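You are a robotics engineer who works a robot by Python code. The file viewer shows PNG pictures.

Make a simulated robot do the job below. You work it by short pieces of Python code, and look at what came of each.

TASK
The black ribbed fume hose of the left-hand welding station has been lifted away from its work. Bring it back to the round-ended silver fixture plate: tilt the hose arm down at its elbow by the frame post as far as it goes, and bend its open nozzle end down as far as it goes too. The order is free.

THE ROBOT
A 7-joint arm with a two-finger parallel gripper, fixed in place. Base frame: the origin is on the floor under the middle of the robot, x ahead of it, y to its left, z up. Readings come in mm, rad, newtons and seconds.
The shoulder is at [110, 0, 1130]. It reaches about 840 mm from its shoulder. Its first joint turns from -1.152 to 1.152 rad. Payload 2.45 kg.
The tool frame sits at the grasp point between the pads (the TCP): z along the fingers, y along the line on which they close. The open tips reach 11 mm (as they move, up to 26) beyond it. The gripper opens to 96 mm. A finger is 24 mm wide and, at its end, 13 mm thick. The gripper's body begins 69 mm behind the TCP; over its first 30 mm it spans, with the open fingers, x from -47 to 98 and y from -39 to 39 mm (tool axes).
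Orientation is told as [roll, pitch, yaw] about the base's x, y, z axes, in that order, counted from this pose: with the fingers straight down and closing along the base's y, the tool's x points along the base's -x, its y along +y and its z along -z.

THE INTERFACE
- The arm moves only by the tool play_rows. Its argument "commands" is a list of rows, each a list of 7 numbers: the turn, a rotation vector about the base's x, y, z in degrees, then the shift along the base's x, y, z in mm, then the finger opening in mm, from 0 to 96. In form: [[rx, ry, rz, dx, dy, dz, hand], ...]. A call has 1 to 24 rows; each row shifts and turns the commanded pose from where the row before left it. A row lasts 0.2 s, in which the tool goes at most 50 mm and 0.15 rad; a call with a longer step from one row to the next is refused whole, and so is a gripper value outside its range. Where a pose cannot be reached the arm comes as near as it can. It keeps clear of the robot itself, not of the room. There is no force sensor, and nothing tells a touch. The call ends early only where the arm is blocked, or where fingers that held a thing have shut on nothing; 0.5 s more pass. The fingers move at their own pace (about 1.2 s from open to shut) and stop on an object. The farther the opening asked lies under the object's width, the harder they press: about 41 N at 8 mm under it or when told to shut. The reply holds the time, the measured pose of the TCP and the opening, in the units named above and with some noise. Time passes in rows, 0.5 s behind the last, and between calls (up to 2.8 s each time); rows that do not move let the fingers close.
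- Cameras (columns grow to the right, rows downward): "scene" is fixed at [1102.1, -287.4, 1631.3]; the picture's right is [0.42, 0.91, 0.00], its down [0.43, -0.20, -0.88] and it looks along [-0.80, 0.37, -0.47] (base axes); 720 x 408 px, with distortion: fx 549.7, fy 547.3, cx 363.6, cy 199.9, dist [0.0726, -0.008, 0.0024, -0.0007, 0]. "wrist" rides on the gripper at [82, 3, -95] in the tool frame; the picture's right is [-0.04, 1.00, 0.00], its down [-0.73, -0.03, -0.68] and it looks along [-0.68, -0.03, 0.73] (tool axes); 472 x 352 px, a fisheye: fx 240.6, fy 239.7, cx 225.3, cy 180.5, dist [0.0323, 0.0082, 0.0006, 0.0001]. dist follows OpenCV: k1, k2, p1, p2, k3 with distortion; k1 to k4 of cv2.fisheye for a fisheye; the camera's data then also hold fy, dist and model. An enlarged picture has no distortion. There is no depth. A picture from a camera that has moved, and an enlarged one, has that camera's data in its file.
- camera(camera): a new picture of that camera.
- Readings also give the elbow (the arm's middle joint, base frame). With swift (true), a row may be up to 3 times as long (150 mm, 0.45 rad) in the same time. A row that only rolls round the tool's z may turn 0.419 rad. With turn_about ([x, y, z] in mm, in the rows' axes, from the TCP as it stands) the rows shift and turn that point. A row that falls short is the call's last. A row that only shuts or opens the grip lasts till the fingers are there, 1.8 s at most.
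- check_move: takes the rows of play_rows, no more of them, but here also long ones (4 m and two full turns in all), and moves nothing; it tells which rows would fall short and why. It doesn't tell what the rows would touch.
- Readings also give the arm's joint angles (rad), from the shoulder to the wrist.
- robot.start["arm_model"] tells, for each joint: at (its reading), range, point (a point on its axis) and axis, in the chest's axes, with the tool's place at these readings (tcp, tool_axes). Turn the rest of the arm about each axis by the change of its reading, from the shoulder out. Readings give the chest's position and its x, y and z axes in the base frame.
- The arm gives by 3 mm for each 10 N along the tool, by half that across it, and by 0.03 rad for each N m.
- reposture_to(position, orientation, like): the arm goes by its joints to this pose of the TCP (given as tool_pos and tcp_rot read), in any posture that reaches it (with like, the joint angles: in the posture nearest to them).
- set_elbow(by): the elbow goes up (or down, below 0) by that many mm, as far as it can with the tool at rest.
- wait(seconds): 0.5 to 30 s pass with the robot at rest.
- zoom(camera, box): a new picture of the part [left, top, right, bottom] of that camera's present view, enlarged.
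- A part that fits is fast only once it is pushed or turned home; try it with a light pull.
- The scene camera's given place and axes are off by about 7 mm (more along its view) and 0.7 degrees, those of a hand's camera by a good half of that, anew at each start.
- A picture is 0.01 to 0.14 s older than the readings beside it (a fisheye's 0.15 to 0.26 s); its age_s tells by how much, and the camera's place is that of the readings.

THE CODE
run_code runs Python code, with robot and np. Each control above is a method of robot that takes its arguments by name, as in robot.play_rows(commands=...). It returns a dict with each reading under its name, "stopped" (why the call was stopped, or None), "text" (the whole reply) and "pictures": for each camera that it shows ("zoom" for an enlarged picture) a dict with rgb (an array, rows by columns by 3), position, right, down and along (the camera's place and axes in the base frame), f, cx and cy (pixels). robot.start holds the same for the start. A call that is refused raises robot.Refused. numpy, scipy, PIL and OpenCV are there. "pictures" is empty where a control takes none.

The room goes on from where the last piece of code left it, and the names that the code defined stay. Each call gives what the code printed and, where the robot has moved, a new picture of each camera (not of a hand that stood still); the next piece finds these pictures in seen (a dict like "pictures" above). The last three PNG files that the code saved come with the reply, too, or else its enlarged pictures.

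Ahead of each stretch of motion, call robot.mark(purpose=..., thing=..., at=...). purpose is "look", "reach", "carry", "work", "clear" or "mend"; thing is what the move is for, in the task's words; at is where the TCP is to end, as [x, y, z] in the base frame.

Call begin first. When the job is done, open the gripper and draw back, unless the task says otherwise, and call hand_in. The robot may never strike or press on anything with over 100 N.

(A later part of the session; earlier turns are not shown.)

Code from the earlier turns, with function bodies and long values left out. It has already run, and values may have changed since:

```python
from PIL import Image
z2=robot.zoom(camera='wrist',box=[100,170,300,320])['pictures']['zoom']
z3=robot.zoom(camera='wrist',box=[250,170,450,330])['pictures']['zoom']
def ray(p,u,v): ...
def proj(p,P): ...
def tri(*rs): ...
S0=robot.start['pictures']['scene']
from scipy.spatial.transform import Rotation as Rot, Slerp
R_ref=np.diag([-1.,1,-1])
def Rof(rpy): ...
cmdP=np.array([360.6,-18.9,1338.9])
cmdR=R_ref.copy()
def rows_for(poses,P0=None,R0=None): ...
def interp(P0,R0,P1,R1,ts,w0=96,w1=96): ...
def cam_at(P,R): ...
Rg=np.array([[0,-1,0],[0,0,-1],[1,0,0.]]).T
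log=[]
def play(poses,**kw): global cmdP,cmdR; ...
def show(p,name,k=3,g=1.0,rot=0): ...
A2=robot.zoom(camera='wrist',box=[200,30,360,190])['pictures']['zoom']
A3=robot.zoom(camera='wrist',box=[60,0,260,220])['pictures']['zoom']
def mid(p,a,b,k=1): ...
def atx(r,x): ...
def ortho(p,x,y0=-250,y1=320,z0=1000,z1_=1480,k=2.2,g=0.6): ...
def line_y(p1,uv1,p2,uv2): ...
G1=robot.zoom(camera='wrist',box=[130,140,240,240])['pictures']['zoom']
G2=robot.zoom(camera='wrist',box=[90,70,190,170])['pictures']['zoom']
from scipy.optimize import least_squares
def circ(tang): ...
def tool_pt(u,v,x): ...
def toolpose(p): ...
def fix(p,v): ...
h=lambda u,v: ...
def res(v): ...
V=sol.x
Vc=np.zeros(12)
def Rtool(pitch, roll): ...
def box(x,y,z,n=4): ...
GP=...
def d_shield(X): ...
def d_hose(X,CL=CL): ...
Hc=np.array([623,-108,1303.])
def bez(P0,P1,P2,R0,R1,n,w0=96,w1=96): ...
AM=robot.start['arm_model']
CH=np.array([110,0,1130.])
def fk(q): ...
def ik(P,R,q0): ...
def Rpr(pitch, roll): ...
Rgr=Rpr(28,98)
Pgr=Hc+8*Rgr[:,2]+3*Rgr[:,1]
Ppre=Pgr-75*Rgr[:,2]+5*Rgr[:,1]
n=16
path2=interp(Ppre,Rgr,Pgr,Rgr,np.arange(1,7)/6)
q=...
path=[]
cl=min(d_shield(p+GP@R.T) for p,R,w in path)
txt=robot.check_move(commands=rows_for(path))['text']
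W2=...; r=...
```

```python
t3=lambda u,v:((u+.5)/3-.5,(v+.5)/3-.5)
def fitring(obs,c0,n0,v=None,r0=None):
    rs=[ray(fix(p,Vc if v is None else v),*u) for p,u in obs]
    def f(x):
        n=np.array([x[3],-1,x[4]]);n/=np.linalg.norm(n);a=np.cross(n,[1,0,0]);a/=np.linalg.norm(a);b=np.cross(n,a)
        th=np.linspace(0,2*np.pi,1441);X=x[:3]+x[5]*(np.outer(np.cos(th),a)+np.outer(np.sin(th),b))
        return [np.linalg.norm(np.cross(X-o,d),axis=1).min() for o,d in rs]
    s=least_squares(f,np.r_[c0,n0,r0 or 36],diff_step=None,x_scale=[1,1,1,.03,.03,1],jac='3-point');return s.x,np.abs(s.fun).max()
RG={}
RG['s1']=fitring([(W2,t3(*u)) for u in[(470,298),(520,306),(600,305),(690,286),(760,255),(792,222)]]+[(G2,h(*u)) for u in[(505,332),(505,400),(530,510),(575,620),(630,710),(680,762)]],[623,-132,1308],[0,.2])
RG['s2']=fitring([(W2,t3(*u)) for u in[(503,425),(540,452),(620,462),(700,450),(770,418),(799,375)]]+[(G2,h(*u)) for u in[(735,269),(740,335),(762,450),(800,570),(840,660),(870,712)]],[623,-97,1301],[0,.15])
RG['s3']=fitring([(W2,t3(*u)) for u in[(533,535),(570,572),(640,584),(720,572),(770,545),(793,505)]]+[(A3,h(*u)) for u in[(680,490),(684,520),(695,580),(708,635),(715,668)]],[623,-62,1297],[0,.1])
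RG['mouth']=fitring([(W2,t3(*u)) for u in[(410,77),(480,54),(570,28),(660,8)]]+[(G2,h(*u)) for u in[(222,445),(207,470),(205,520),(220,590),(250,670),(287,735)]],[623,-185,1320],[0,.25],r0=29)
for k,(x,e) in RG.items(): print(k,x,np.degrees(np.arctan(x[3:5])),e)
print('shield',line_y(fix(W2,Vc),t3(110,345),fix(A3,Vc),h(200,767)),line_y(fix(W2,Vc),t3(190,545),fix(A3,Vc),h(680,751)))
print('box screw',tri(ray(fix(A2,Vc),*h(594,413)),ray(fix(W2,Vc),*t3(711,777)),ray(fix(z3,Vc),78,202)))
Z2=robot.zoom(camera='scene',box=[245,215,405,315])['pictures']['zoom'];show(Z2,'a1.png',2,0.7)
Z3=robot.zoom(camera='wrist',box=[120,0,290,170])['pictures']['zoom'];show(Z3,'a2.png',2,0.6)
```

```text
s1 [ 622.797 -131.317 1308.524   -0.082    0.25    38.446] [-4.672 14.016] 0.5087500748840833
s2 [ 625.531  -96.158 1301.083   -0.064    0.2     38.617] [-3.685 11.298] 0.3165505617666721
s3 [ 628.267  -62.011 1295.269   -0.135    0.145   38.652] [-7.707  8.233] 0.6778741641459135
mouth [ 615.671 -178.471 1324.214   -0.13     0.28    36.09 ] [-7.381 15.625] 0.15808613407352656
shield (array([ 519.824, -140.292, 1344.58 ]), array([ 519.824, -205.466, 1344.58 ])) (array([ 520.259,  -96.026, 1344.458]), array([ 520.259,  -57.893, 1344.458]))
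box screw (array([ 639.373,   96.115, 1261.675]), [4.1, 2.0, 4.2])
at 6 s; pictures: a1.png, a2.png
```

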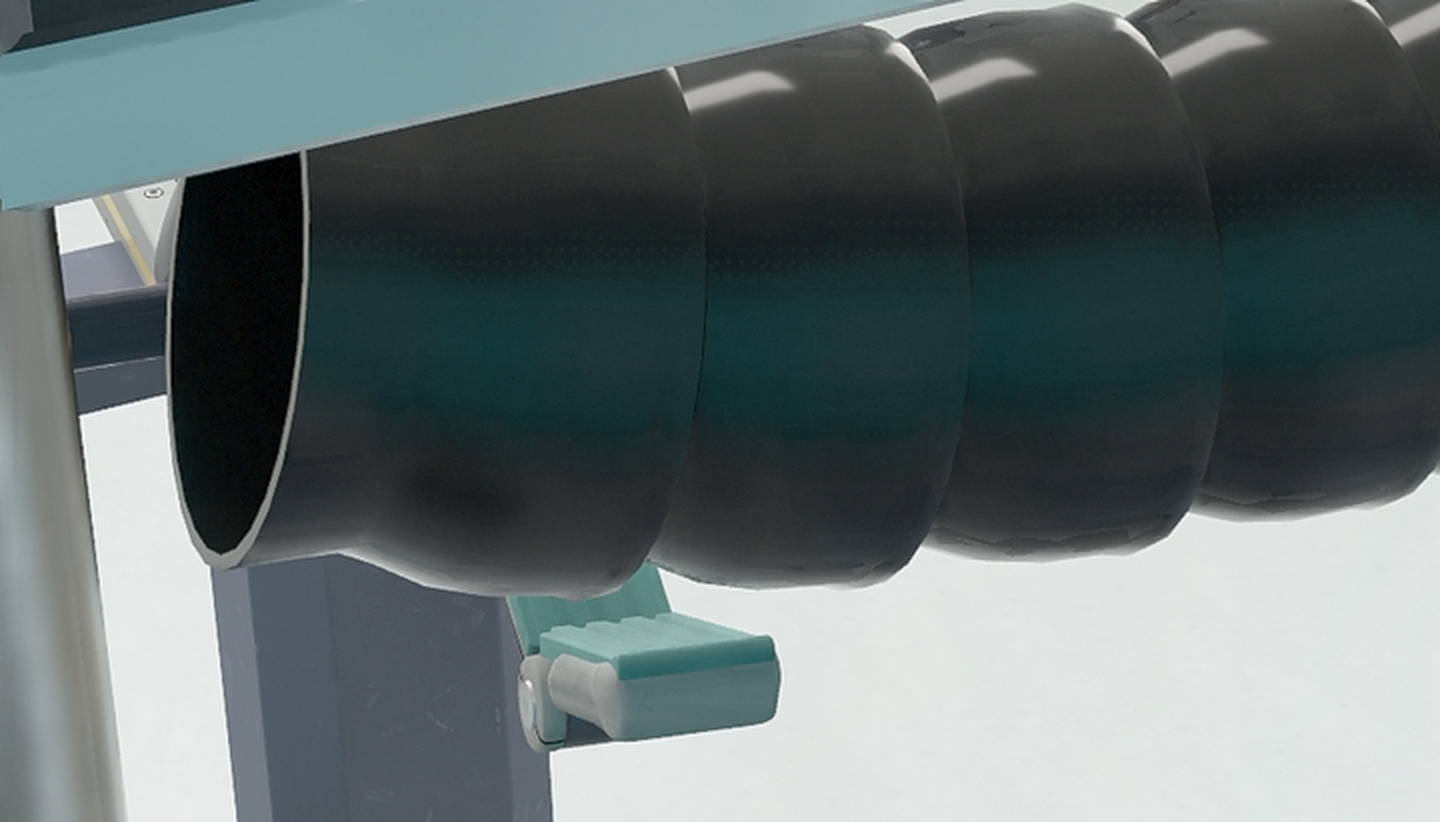

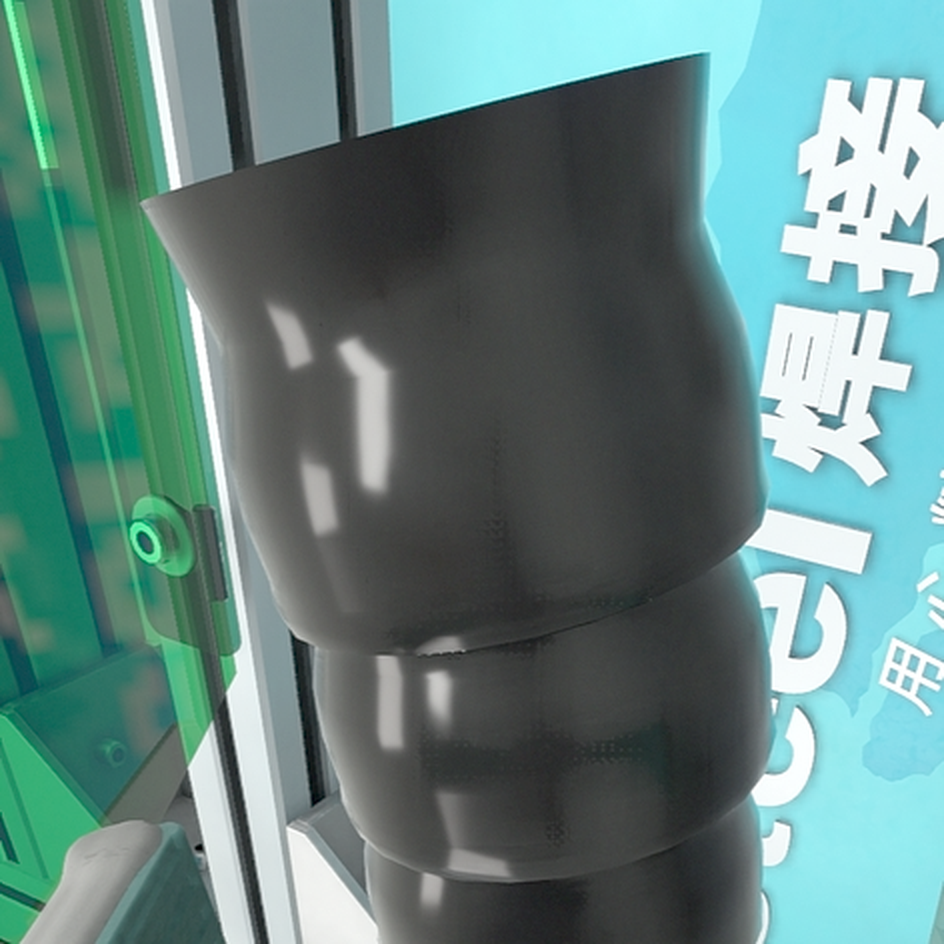

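```python
cmdP=cmdP+np.array([-0.3,1.2,1.1])   # book-keeping only: steady offset of the readings
Pm=np.array(r['tool_pos']);Rm=Rof(r['tcp_rot'])
tipc=Pm+np.array([[11.4,47.9,11],[-11.4,47.9,11]])@Rm.T
print('scene check',proj(Z2,tipc)*2,[(618,656),(772,636)])
Hc=np.array([624.5,-108,1303.5]);HG=np.array([630,10,1290.])
def Rx(a): return Rot.from_euler('x',a,degrees=True).as_matrix()
def pose1(th,gap=9.5):
    s=np.clip(th/24,0,1);R=Rx(th)@Rpr(28-20*s,98)
    return (HG+Rx(th)@(Hc-HG)+(11-6*s)*R[:,2]+gap*R[:,1],R,96)
pin=pose1(0,1.5)
pa=interp(cmdP,cmdR,pin[0],pin[1],[0.2,0.45,0.7,0.9,1.0])
pb=[pose1(0,6),pose1(0.5)]+[pose1(t) for t in(3,6,9.5,13,16.5,19.5,22,24)]
for p,R,w in pa+pb: print(p,round(d_shield(p+GP@R.T),1))
txt=robot.check_move(commands=rows_for(pa+pb))['text'];print(txt)
if txt.startswith('every'):
    robot.mark(purpose='reach',thing='hose arm',at=pin[0].tolist())
    r=play(pa)
    if not r['stopped'] and np.linalg.norm(np.array(r['tool_pos'])-cmdP)<2.5:
        robot.mark(purpose='work',thing='hose arm',at=pb[-1][0].tolist())
        r=play(pb[:3])
    Z=robot.zoom(camera='scene',box=[220,180,560,400])['pictures']['zoom'];show(Z,'a1.png',2,0.6)
```

```text
scene check [[581.769 603.024]
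 [732.159 584.525]] [(618, 656), (772, 636)]
[ 580.791 -107.972 1273.991] 21.4
[ 597.703 -108.046 1284.417] 16.9
[ 614.615 -108.12  1294.842] 16.4
[ 628.145 -108.179 1303.182] 16.5
[ 634.91  -108.209 1307.353] 16.5
[ 637.002 -108.835 1303.418] 21.0
[ 638.495 -109.407 1299.156] 25.1
[ 637.802 -109.652 1293.164] 28.7
[ 636.921 -109.562 1286.033] 33.2
[ 635.831 -108.944 1277.828] 38.5
[ 634.681 -107.793 1269.783] 42.5
[ 633.479 -106.134 1261.935] 46.8
[ 632.412 -104.326 1255.389] 50.7
[ 631.502 -102.563 1250.076] 54.0
[ 630.761 -100.991 1245.925] 56.8
every row is in reach
stopped None pos [ 635.9 -108.9 1308.3] err [ 0.99  -0.691  0.947] roterr [-0.003  0.001  0.   ] w 95.7 q [-0.398, 0.52, -0.871, 2.093, -0.143, -1.484, -1.162] elbow [278.7, 45.9, 1399.3]
stopped None pos [ 639.1 -108.7 1295.8] err [1.298 0.952 2.636] roterr [-0.002 -0.004  0.001] w 95.7 q [-0.394, 0.524, -0.85, 2.103, -0.133, -1.452, -1.131] elbow [277.9, 48.0, 1399.0]
at 8 s; pictures: scene, wrist, a1.png
```

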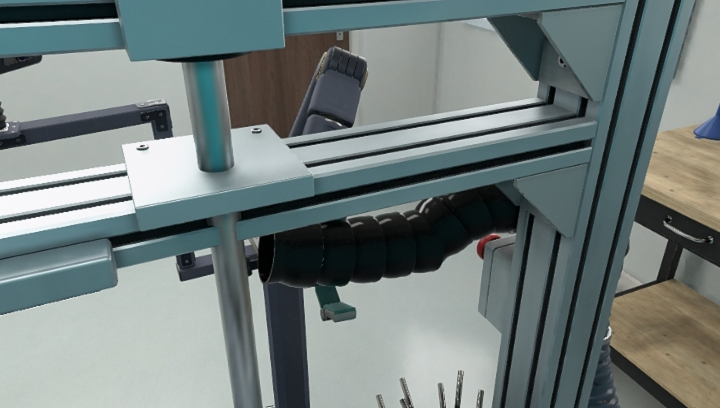

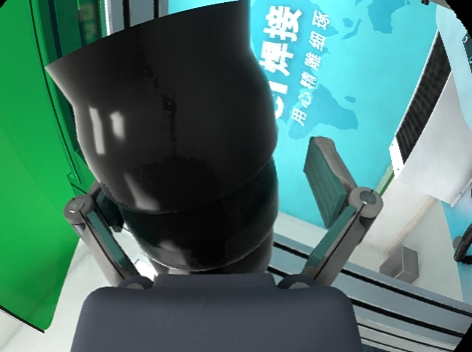

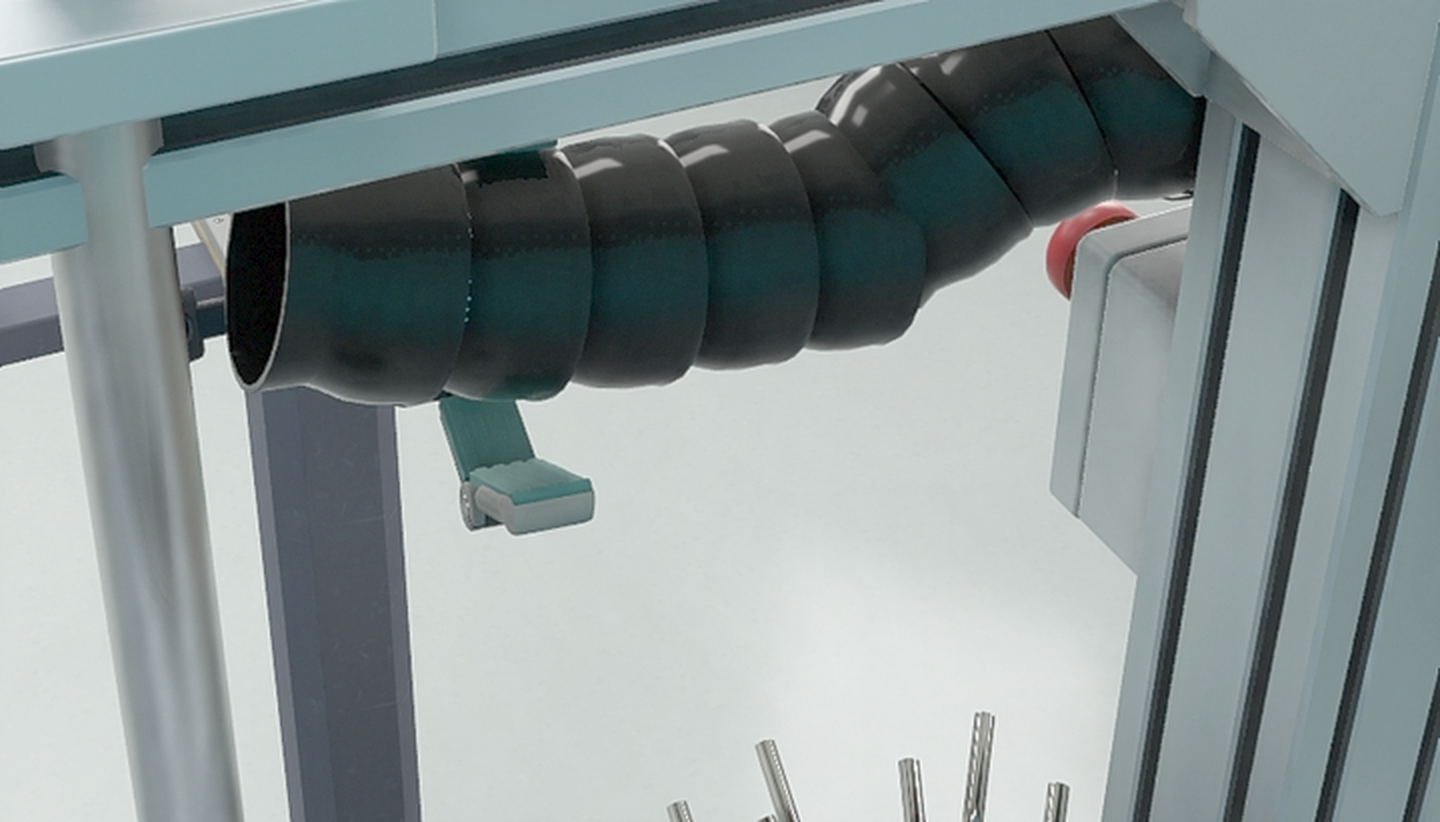

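```python
BOX=[220,180,560,400]
def edge_low(p,cols,r0,r1):
    g=p['rgb'].astype(float).mean(2);out=[]
    for c in cols:
        col=g[r0:r1,c-1:c+2].mean(1);i=np.argmax(col>110);out.append(r0+i-1+(110-col[i-1])/(col[i]-col[i-1]))
    return np.array(out)
print(edge_low(S0,[308,348,370,400,430,460],245,330))
print(edge_low(seen['scene'],[308,348,370,400,430,460],245,330))
r=play([pose1(5.5)])
Sx=robot.camera(camera='scene')['pictures']['scene']
print(edge_low(Sx,[308,348,370,400,430,460],245,330))
Z=robot.zoom(camera='scene',box=BOX)['pictures']['zoom'];show(Z,'a1.png',2,0.6)
```

```text
[287.133 282.    281.736 276.334 271.035 250.642]
[287.143 282.062 281.816 276.366 271.051 250.688]
stopped None pos [ 636.4 -108.9 1288.7] err [-0.671  0.706  1.484] roterr [-0.004 -0.003 -0.007] w 95.7 q [-0.405, 0.501, -0.846, 2.126, -0.136, -1.407, -1.115] elbow [275.4, 49.0, 1404.1]
[291.147 285.639 283.761 277.557 271.125 250.77 ]
at 9 s; pictures: scene, wrist, a1.png
```

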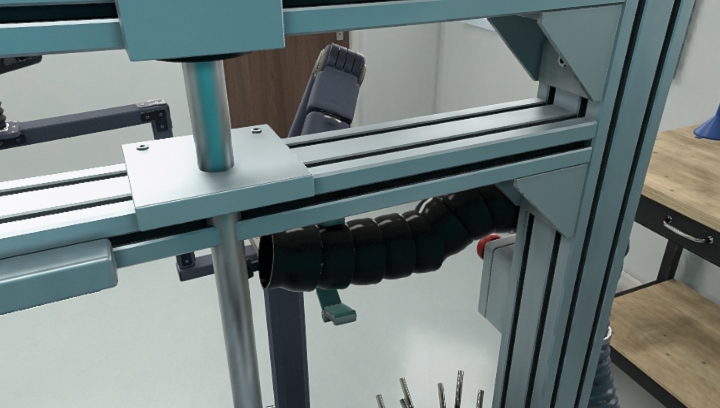

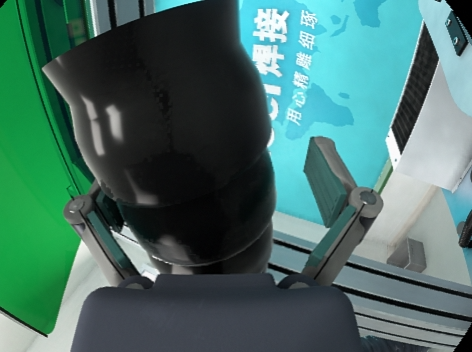

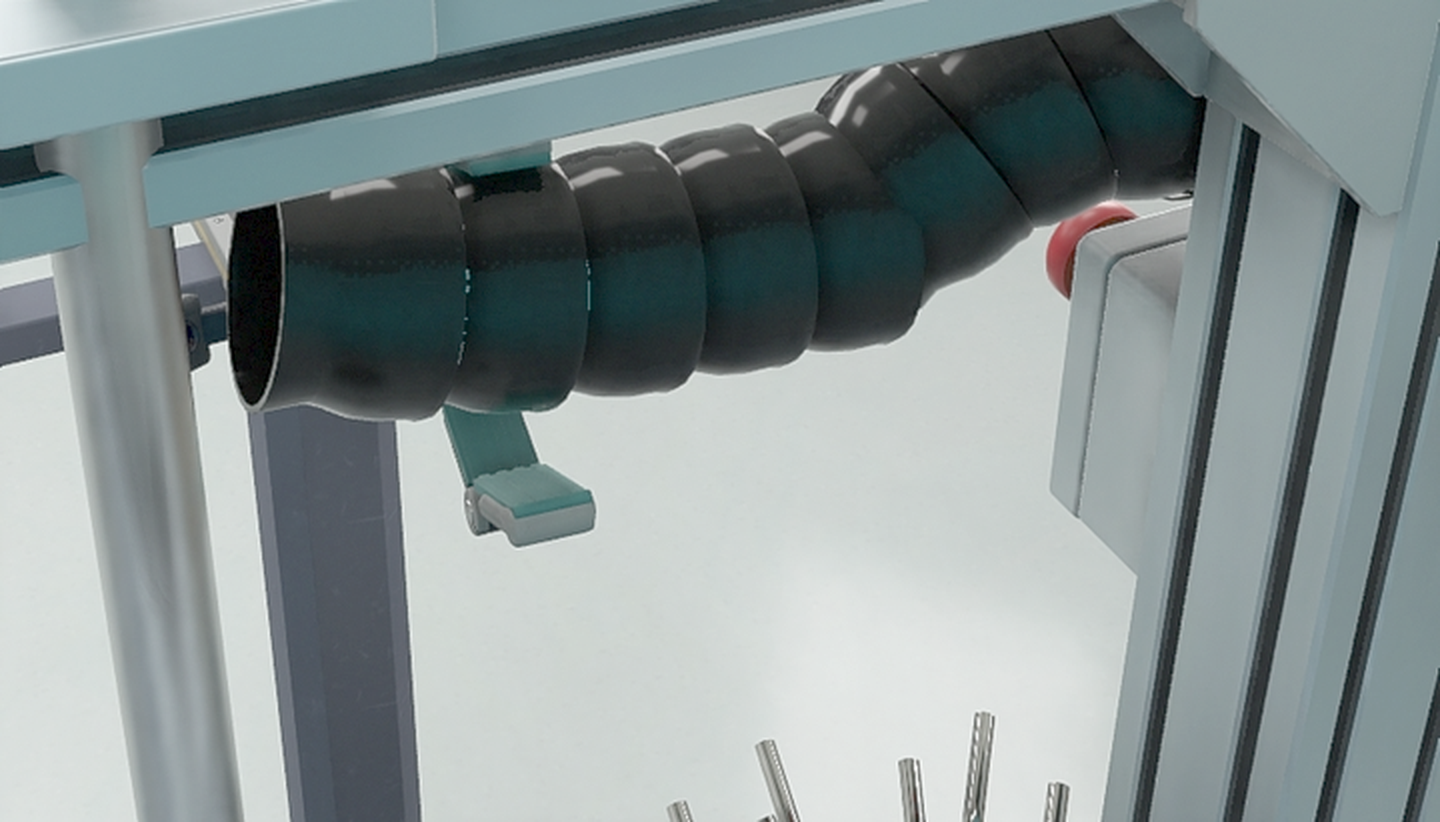

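```python
pb=[pose1(t) for t in(8,11.5,15,18.5,22,25,27)]
robot.mark(purpose='work',thing='hose arm',at=pb[-1][0].tolist())
r=play(pb)
Z27=robot.zoom(camera='scene',box=BOX)['pictures']['zoom'];show(Z27,'a1.png',2,0.6)
```

```text
stopped None pos [ 630.2 -101.3 1240.9] err [-0.561 -2.768  0.723] roterr [-0.006 -0.003 -0.002] w 95.7 q [-0.398, 0.368, -0.773, 2.208, -0.257, -1.117, -0.831] elbow [241.0, 35.8, 1421.3]
at 10 s; pictures: scene, wrist, a1.png
```

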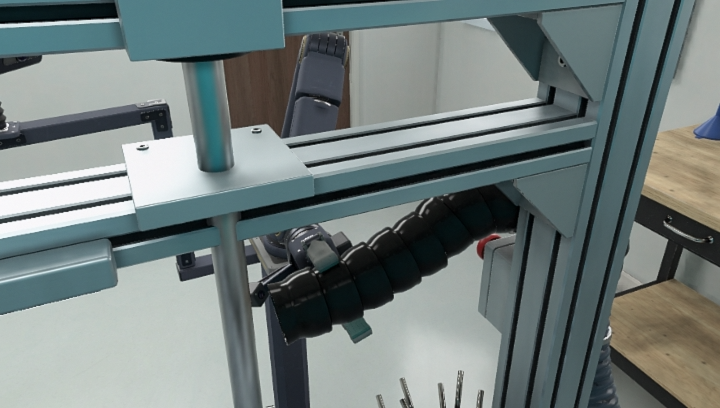

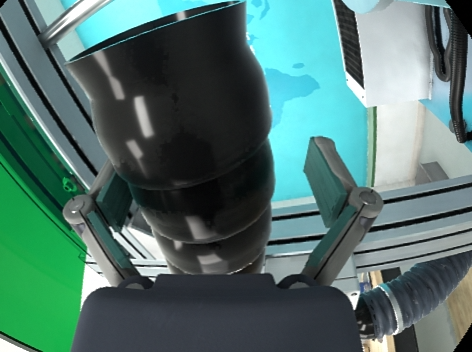

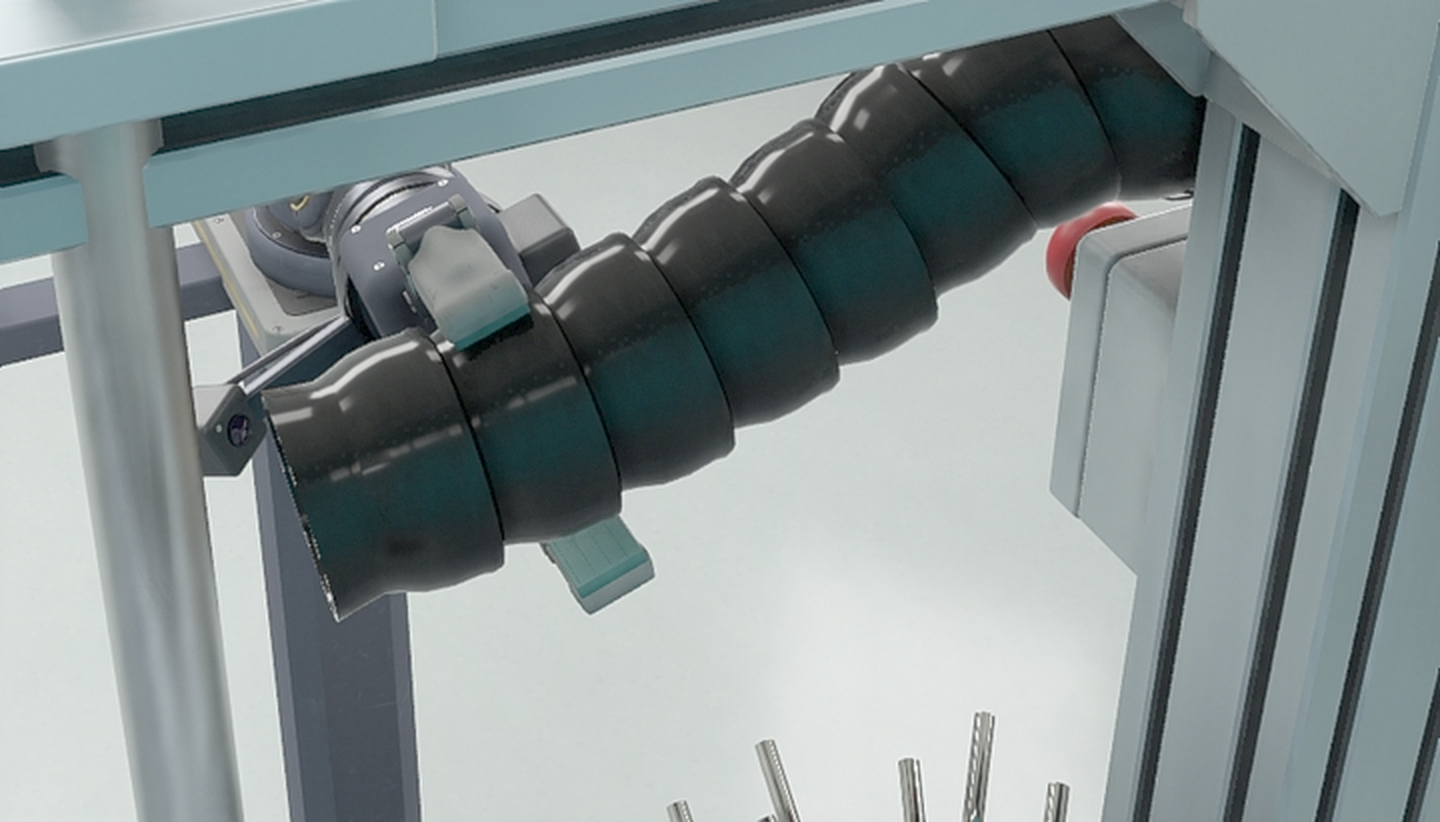

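```python
from scipy.ndimage import map_coordinates
def low_angle(p,rad=np.arange(70,135,3),c=(440,108)):
    g=p['rgb'].astype(float).mean(2);an=np.radians(np.arange(100,10,-0.05));out=[]
    for q in rad:
        v=map_coordinates(g,[c[1]+q*np.sin(an),c[0]-q*np.cos(an)],order=1);out.append(np.degrees(an[np.argmax(v<110)]))
    return np.mean(out)
def fixed_edge(p): return edge_low(p,[490,540],90,200)
a_prev=low_angle(Z27);print(a_prev,fixed_edge(Z27));th=27
robot.mark(purpose='work',thing='hose arm',at=pose1(42)[0].tolist())
for i in range(6):
    th+=2.5;r=play([pose1(th)])
    Z=robot.zoom(camera='scene',box=BOX)['pictures']['zoom'];a=low_angle(Z)
    give=-(np.array(r['tool_pos'])-cmdP)@cmdR[:,1]
    print(' th',th,'angle',round(a,2),'d',round(a-a_prev,2),'give',round(give,1),fixed_edge(Z));d=a-a_prev;a_prev=a
    if r['stopped'] or d<1.0 or give>4.5: break
show(Z,'a1.png',2,0.6)
```

```text
68.01136363636546 [137.77  107.873]
stopped None pos [ 631.1  -98.3 1236.8] err [ 0.339 -2.044  1.31 ] roterr [-0.005 -0.    -0.002] w 95.7 q [-0.394, 0.372, -0.759, 2.215, -0.243, -1.121, -0.798] elbow [242.8, 37.1, 1421.4]
 th 29.5 angle 69.69 d 1.68 give 1.9 [137.798 107.902]
stopped None pos [ 630.7  -96.1 1232.9] err [-0.061 -2.323  1.993] roterr [-0.002  0.    -0.006] w 95.7 q [-0.396, 0.375, -0.744, 2.22, -0.215, -1.117, -0.771] elbow [243.6, 36.9, 1421.1]
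 th 32.0 angle 71.11 d 1.42 give 2.7 [137.799 107.947]
stopped None pos [ 631.1  -94.2 1228. ] err [ 0.339 -3.1    1.563] roterr [ 0.    -0.001 -0.004] w 95.7 q [-0.391, 0.384, -0.726, 2.227, -0.197, -1.124, -0.738] elbow [246.0, 36.1, 1421.6]
 th 34.5 angle 72.9 d 1.79 give 2.7 [137.828 107.92 ]
stopped None pos [ 631.6  -89.3 1225.1] err [ 0.839 -1.068  3.013] roterr [ 0.001 -0.001 -0.001] w 95.7 q [-0.387, 0.389, -0.712, 2.232, -0.182, -1.131, -0.707] elbow [247.8, 35.1, 1420.9]
 th 37.0 angle 74.38 d 1.48 give 3.0 [137.785 107.877]
stopped None pos [ 631.5  -87.6 1217. ] err [ 0.739 -2.424 -0.867] roterr [-0.003 -0.002 -0.002] w 95.7 q [-0.387, 0.398, -0.695, 2.239, -0.157, -1.136, -0.681] elbow [252.3, 39.3, 1420.5]
 th 39.5 angle 76.25 d 1.87 give 0.4 [137.733 107.872]
stopped None pos [ 632.5  -83.9 1214.4] err [ 1.739 -1.961  0.616] roterr [-0.001 -0.    -0.002] w 95.7 q [-0.389, 0.4, -0.679, 2.243, -0.136, -1.133, -0.653] elbow [249.4, 40.4, 1418.7]
 th 42.0 angle 77.71 d 1.46 give 1.4 [137.688 107.855]
at 14 s; pictures: scene, wrist, a1.png
```

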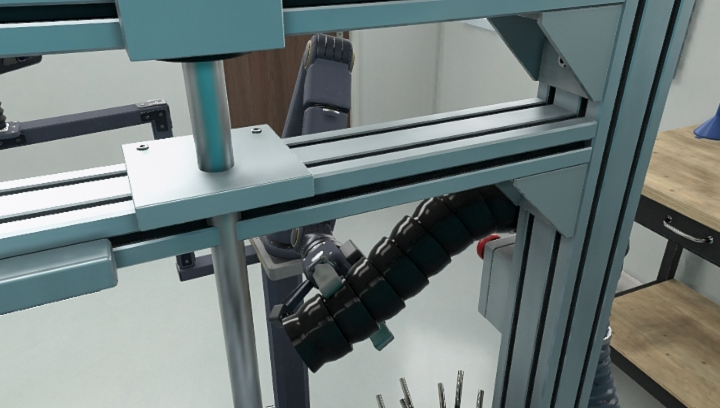

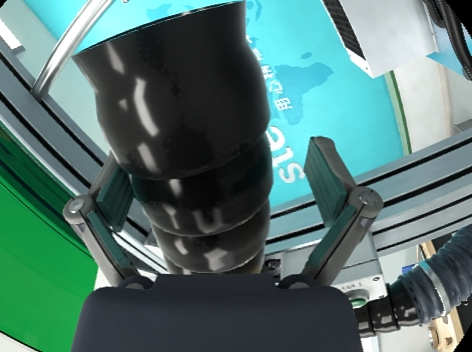

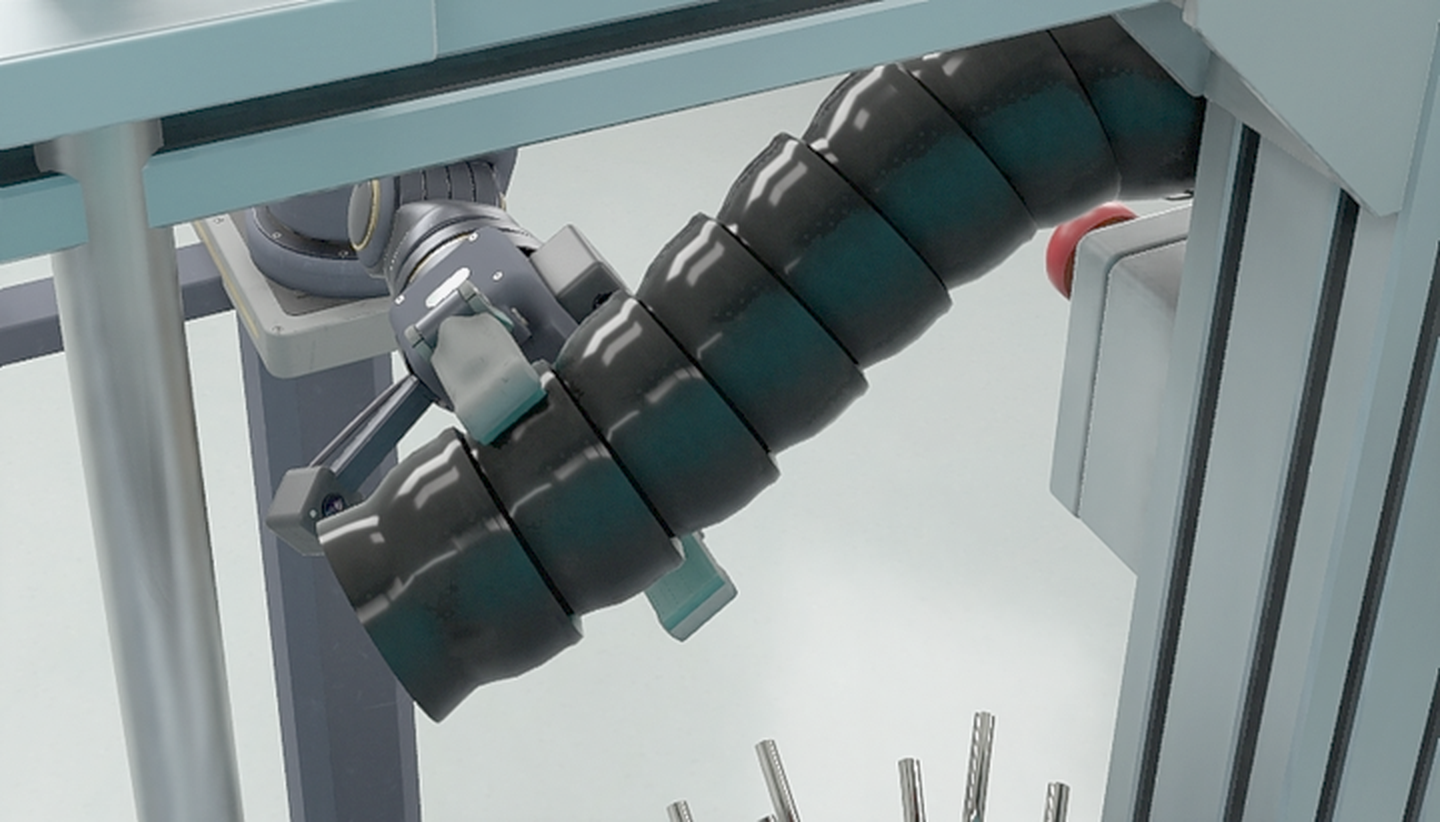

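```python
Z42=Z
robot.mark(purpose='work',thing='hose arm',at=pose1(57)[0].tolist())
for i in range(6):
    th+=2.5;r=play([pose1(th)])
    Z=robot.zoom(camera='scene',box=BOX)['pictures']['zoom'];a=low_angle(Z)
    give=-(np.array(r['tool_pos'])-cmdP)@cmdR[:,1]
    print(' th',th,'angle',round(a,2),'d',round(a-a_prev,2),'give',round(give,1),fixed_edge(Z));d=a-a_prev;a_prev=a
    if r['stopped'] or d<1.0 or give>5: break
show(Z,'a1.png',2,0.6)
```

```text
stopped None pos [ 631.8  -80.4 1212.2] err [ 1.039 -1.873  2.353] roterr [-0.005 -0.    -0.004] w 95.7 q [-0.389, 0.401, -0.665, 2.248, -0.119, -1.133, -0.627] elbow [253.0, 40.3, 1416.8]
 th 44.5 angle 79.13 d 1.42 give 2.8 [137.641 107.787]
stopped None pos [ 632.1  -79.5 1211.8] err [ 1.339 -4.554  5.739] roterr [-0.013 -0.008 -0.007] w 95.7 q [-0.387, 0.398, -0.654, 2.246, -0.103, -1.127, -0.604] elbow [252.3, 39.9, 1420.9]
 th 47.0 angle 79.12 d -0.01 give 7.1 [137.65  107.764]
at 15 s; pictures: scene, wrist, a1.png
```

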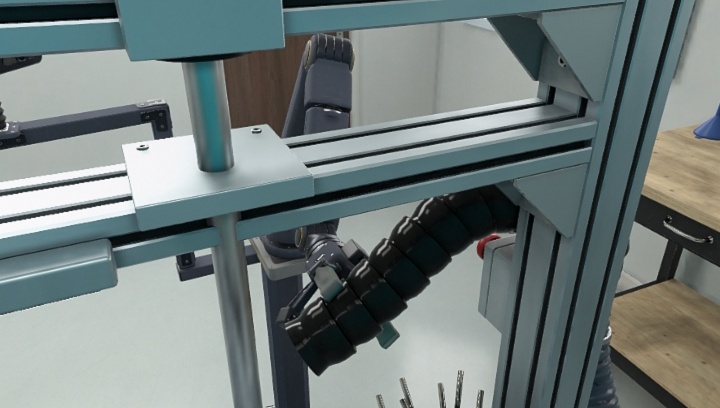

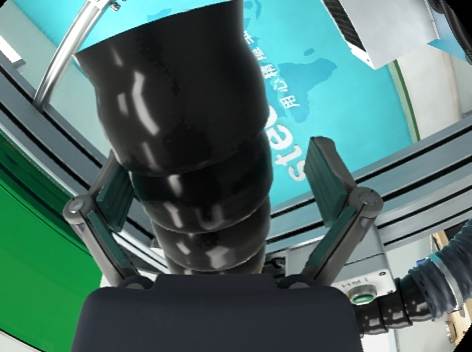

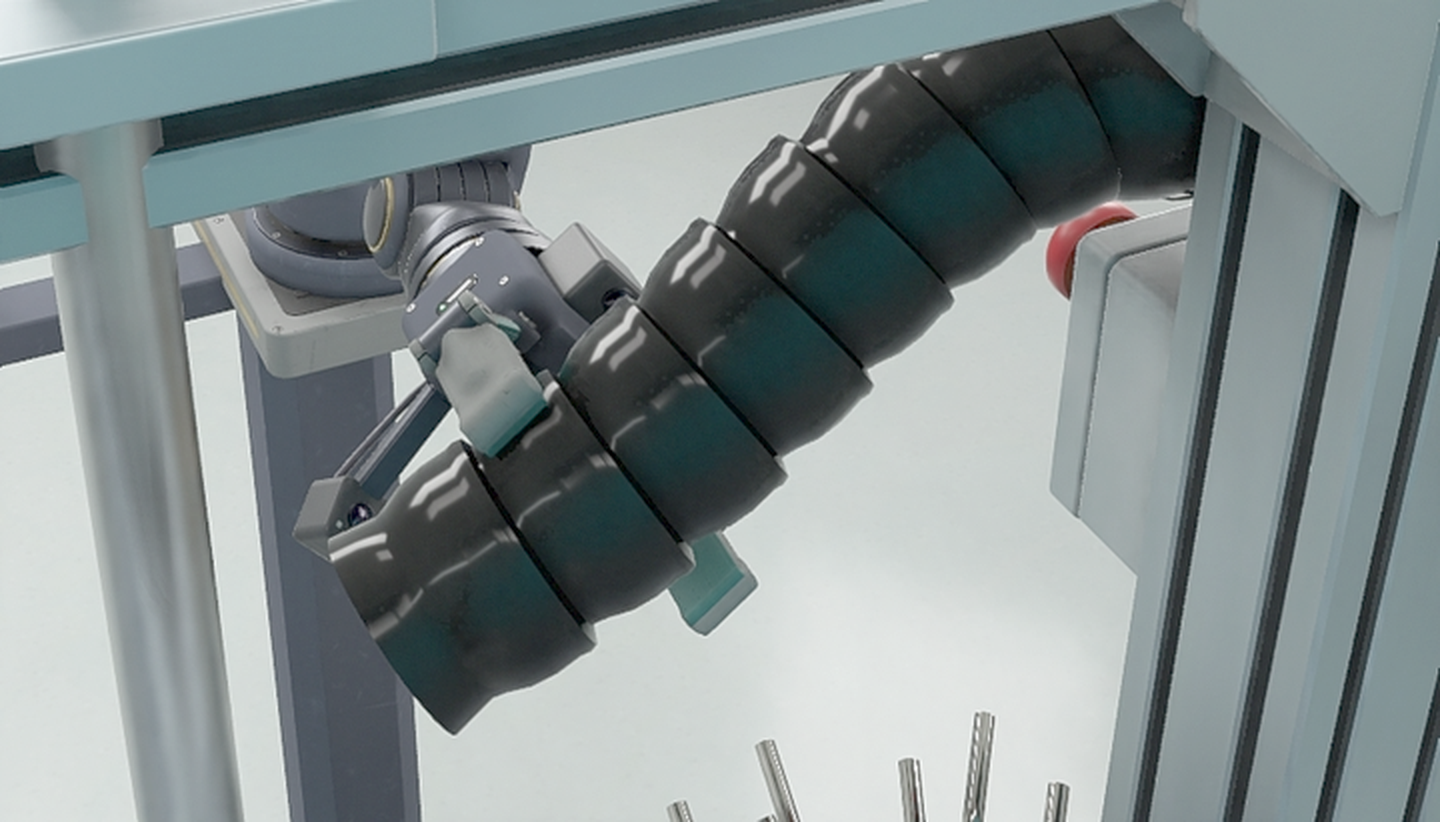

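```python
Z47=Z
W3=robot.camera(camera='wrist')['pictures']['wrist'];show(W3,'w3.png',3,0.55)
N0=robot.zoom(camera='scene',box=[255,265,455,385])['pictures']['zoom'];show(N0,'a1.png',2,0.55)
f=lambda p:fix(p,Vc)
for nme,obs in dict(screw1=[(A3,h(489,321)),(W2,t3(1287,120)),(z2,(170,223))],screw2=[(A3,h(482,339)),(W2,t3(1279,77)),(z2,(161,240))],hole=[(A3,h(482,267)),(W2,t3(1403,126)),(z2,(171,193))],box=[(A2,h(594,413)),(W2,t3(711,777)),(z3,(78,202))],bolt=[(G1,h(599,607)),(Z3,h(146,543))]).items():
    print(nme,tri(*[ray(f(p),*u) for p,u in obs]),tri(*[ray(f(p),*u) for p,u in obs[:2]]))
def atz(r,z): o,d=r; return o+d*(z-o[2])/d[2]
for z in (1155,1148):
    print(z,[atz(ray(f(A3),*h(*u)),z)[:2].round().tolist() for u in[(162,230),(220,192),(300,184),(380,189),(450,204),(510,228),(548,258),(561,295),(530,385)]])
print('lower plate',[atz(ray(f(A3),*h(*u)),1112)[:2].round().tolist() for u in[(80,80),(478,52),(566,208)]])
```

```text
screw1 (array([ 789.889, -196.094, 1141.928]), [9.0, 7.3, 8.7]) (array([ 831.032, -205.638, 1134.23 ]), [3.9, 3.9])
screw2 (array([ 826.589, -214.552, 1141.693]), [8.1, 6.0, 6.7]) (array([ 868.425, -224.774, 1133.884]), [3.6, 3.6])
hole (array([ 790.644, -204.938, 1104.535]), [21.1, 17.2, 13.6]) (array([ 874.851, -226.264, 1078.747]), [15.1, 15.1])
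box (array([ 639.373,   96.115, 1261.675]), [4.1, 2.0, 4.2]) (array([ 642.939,   97.65 , 1263.455]), [2.0, 2.0])
bolt (array([ 679.647,  -81.098, 1457.7  ]), [2.3, 2.3]) (array([ 679.647,  -81.098, 1457.7  ]), [2.3, 2.3])
1155 [[651.0, -270.0], [624.0, -226.0], [622.0, -195.0], [628.0, -169.0], [642.0, -149.0], [664.0, -134.0], [695.0, -128.0], [741.0, -135.0], [918.0, -211.0]]
1148 [[668.0, -282.0], [641.0, -237.0], [638.0, -204.0], [644.0, -176.0], [659.0, -155.0], [682.0, -139.0], [715.0, -133.0], [763.0, -141.0], [949.0, -221.0]]
lower plate [[640.0, -279.0], [637.0, -129.0], [756.0, -132.0]]
at 15 s; pictures: w3.png, a1.png
```

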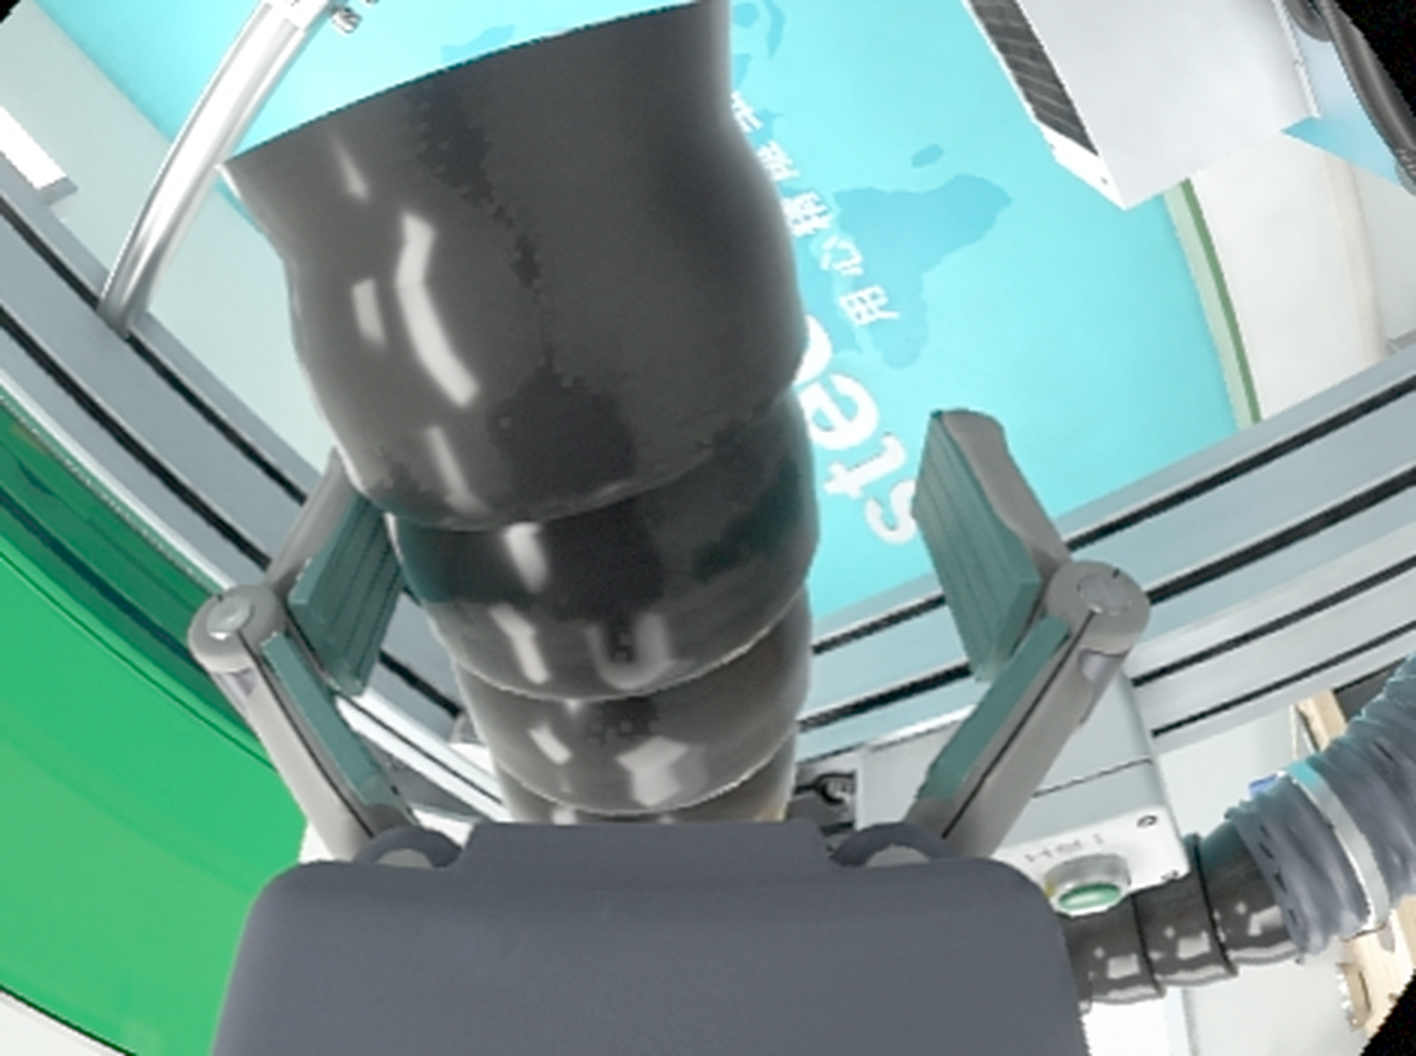

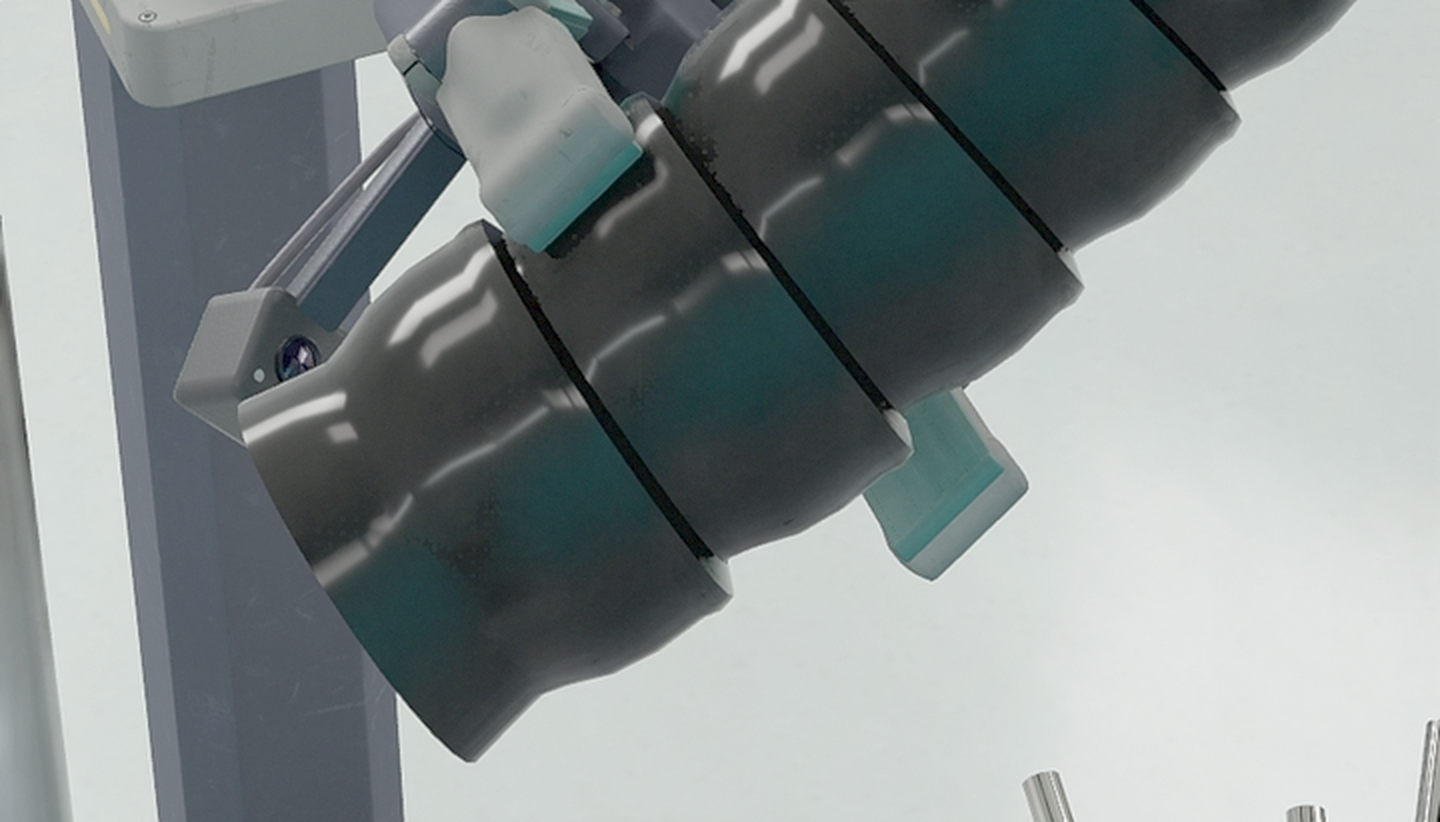

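```python
def crop(p,b,k,name,g=1.5):
    im=(255*(p['rgb'][b[1]:b[3],b[0]:b[2]]/255.)**g).astype(np.uint8)
    Image.fromarray(im).resize((im.shape[1]*k,im.shape[0]*k),Image.LANCZOS).save(name)
crop(z2,(50,80,250,280),5,'a1.png');crop(A3,(30,0,300,230),4,'a2.png');crop(W2,(372,0,472,120),8,'a3.png')
```

```text
at 15 s; pictures: a1.png, a2.png, a3.png
```

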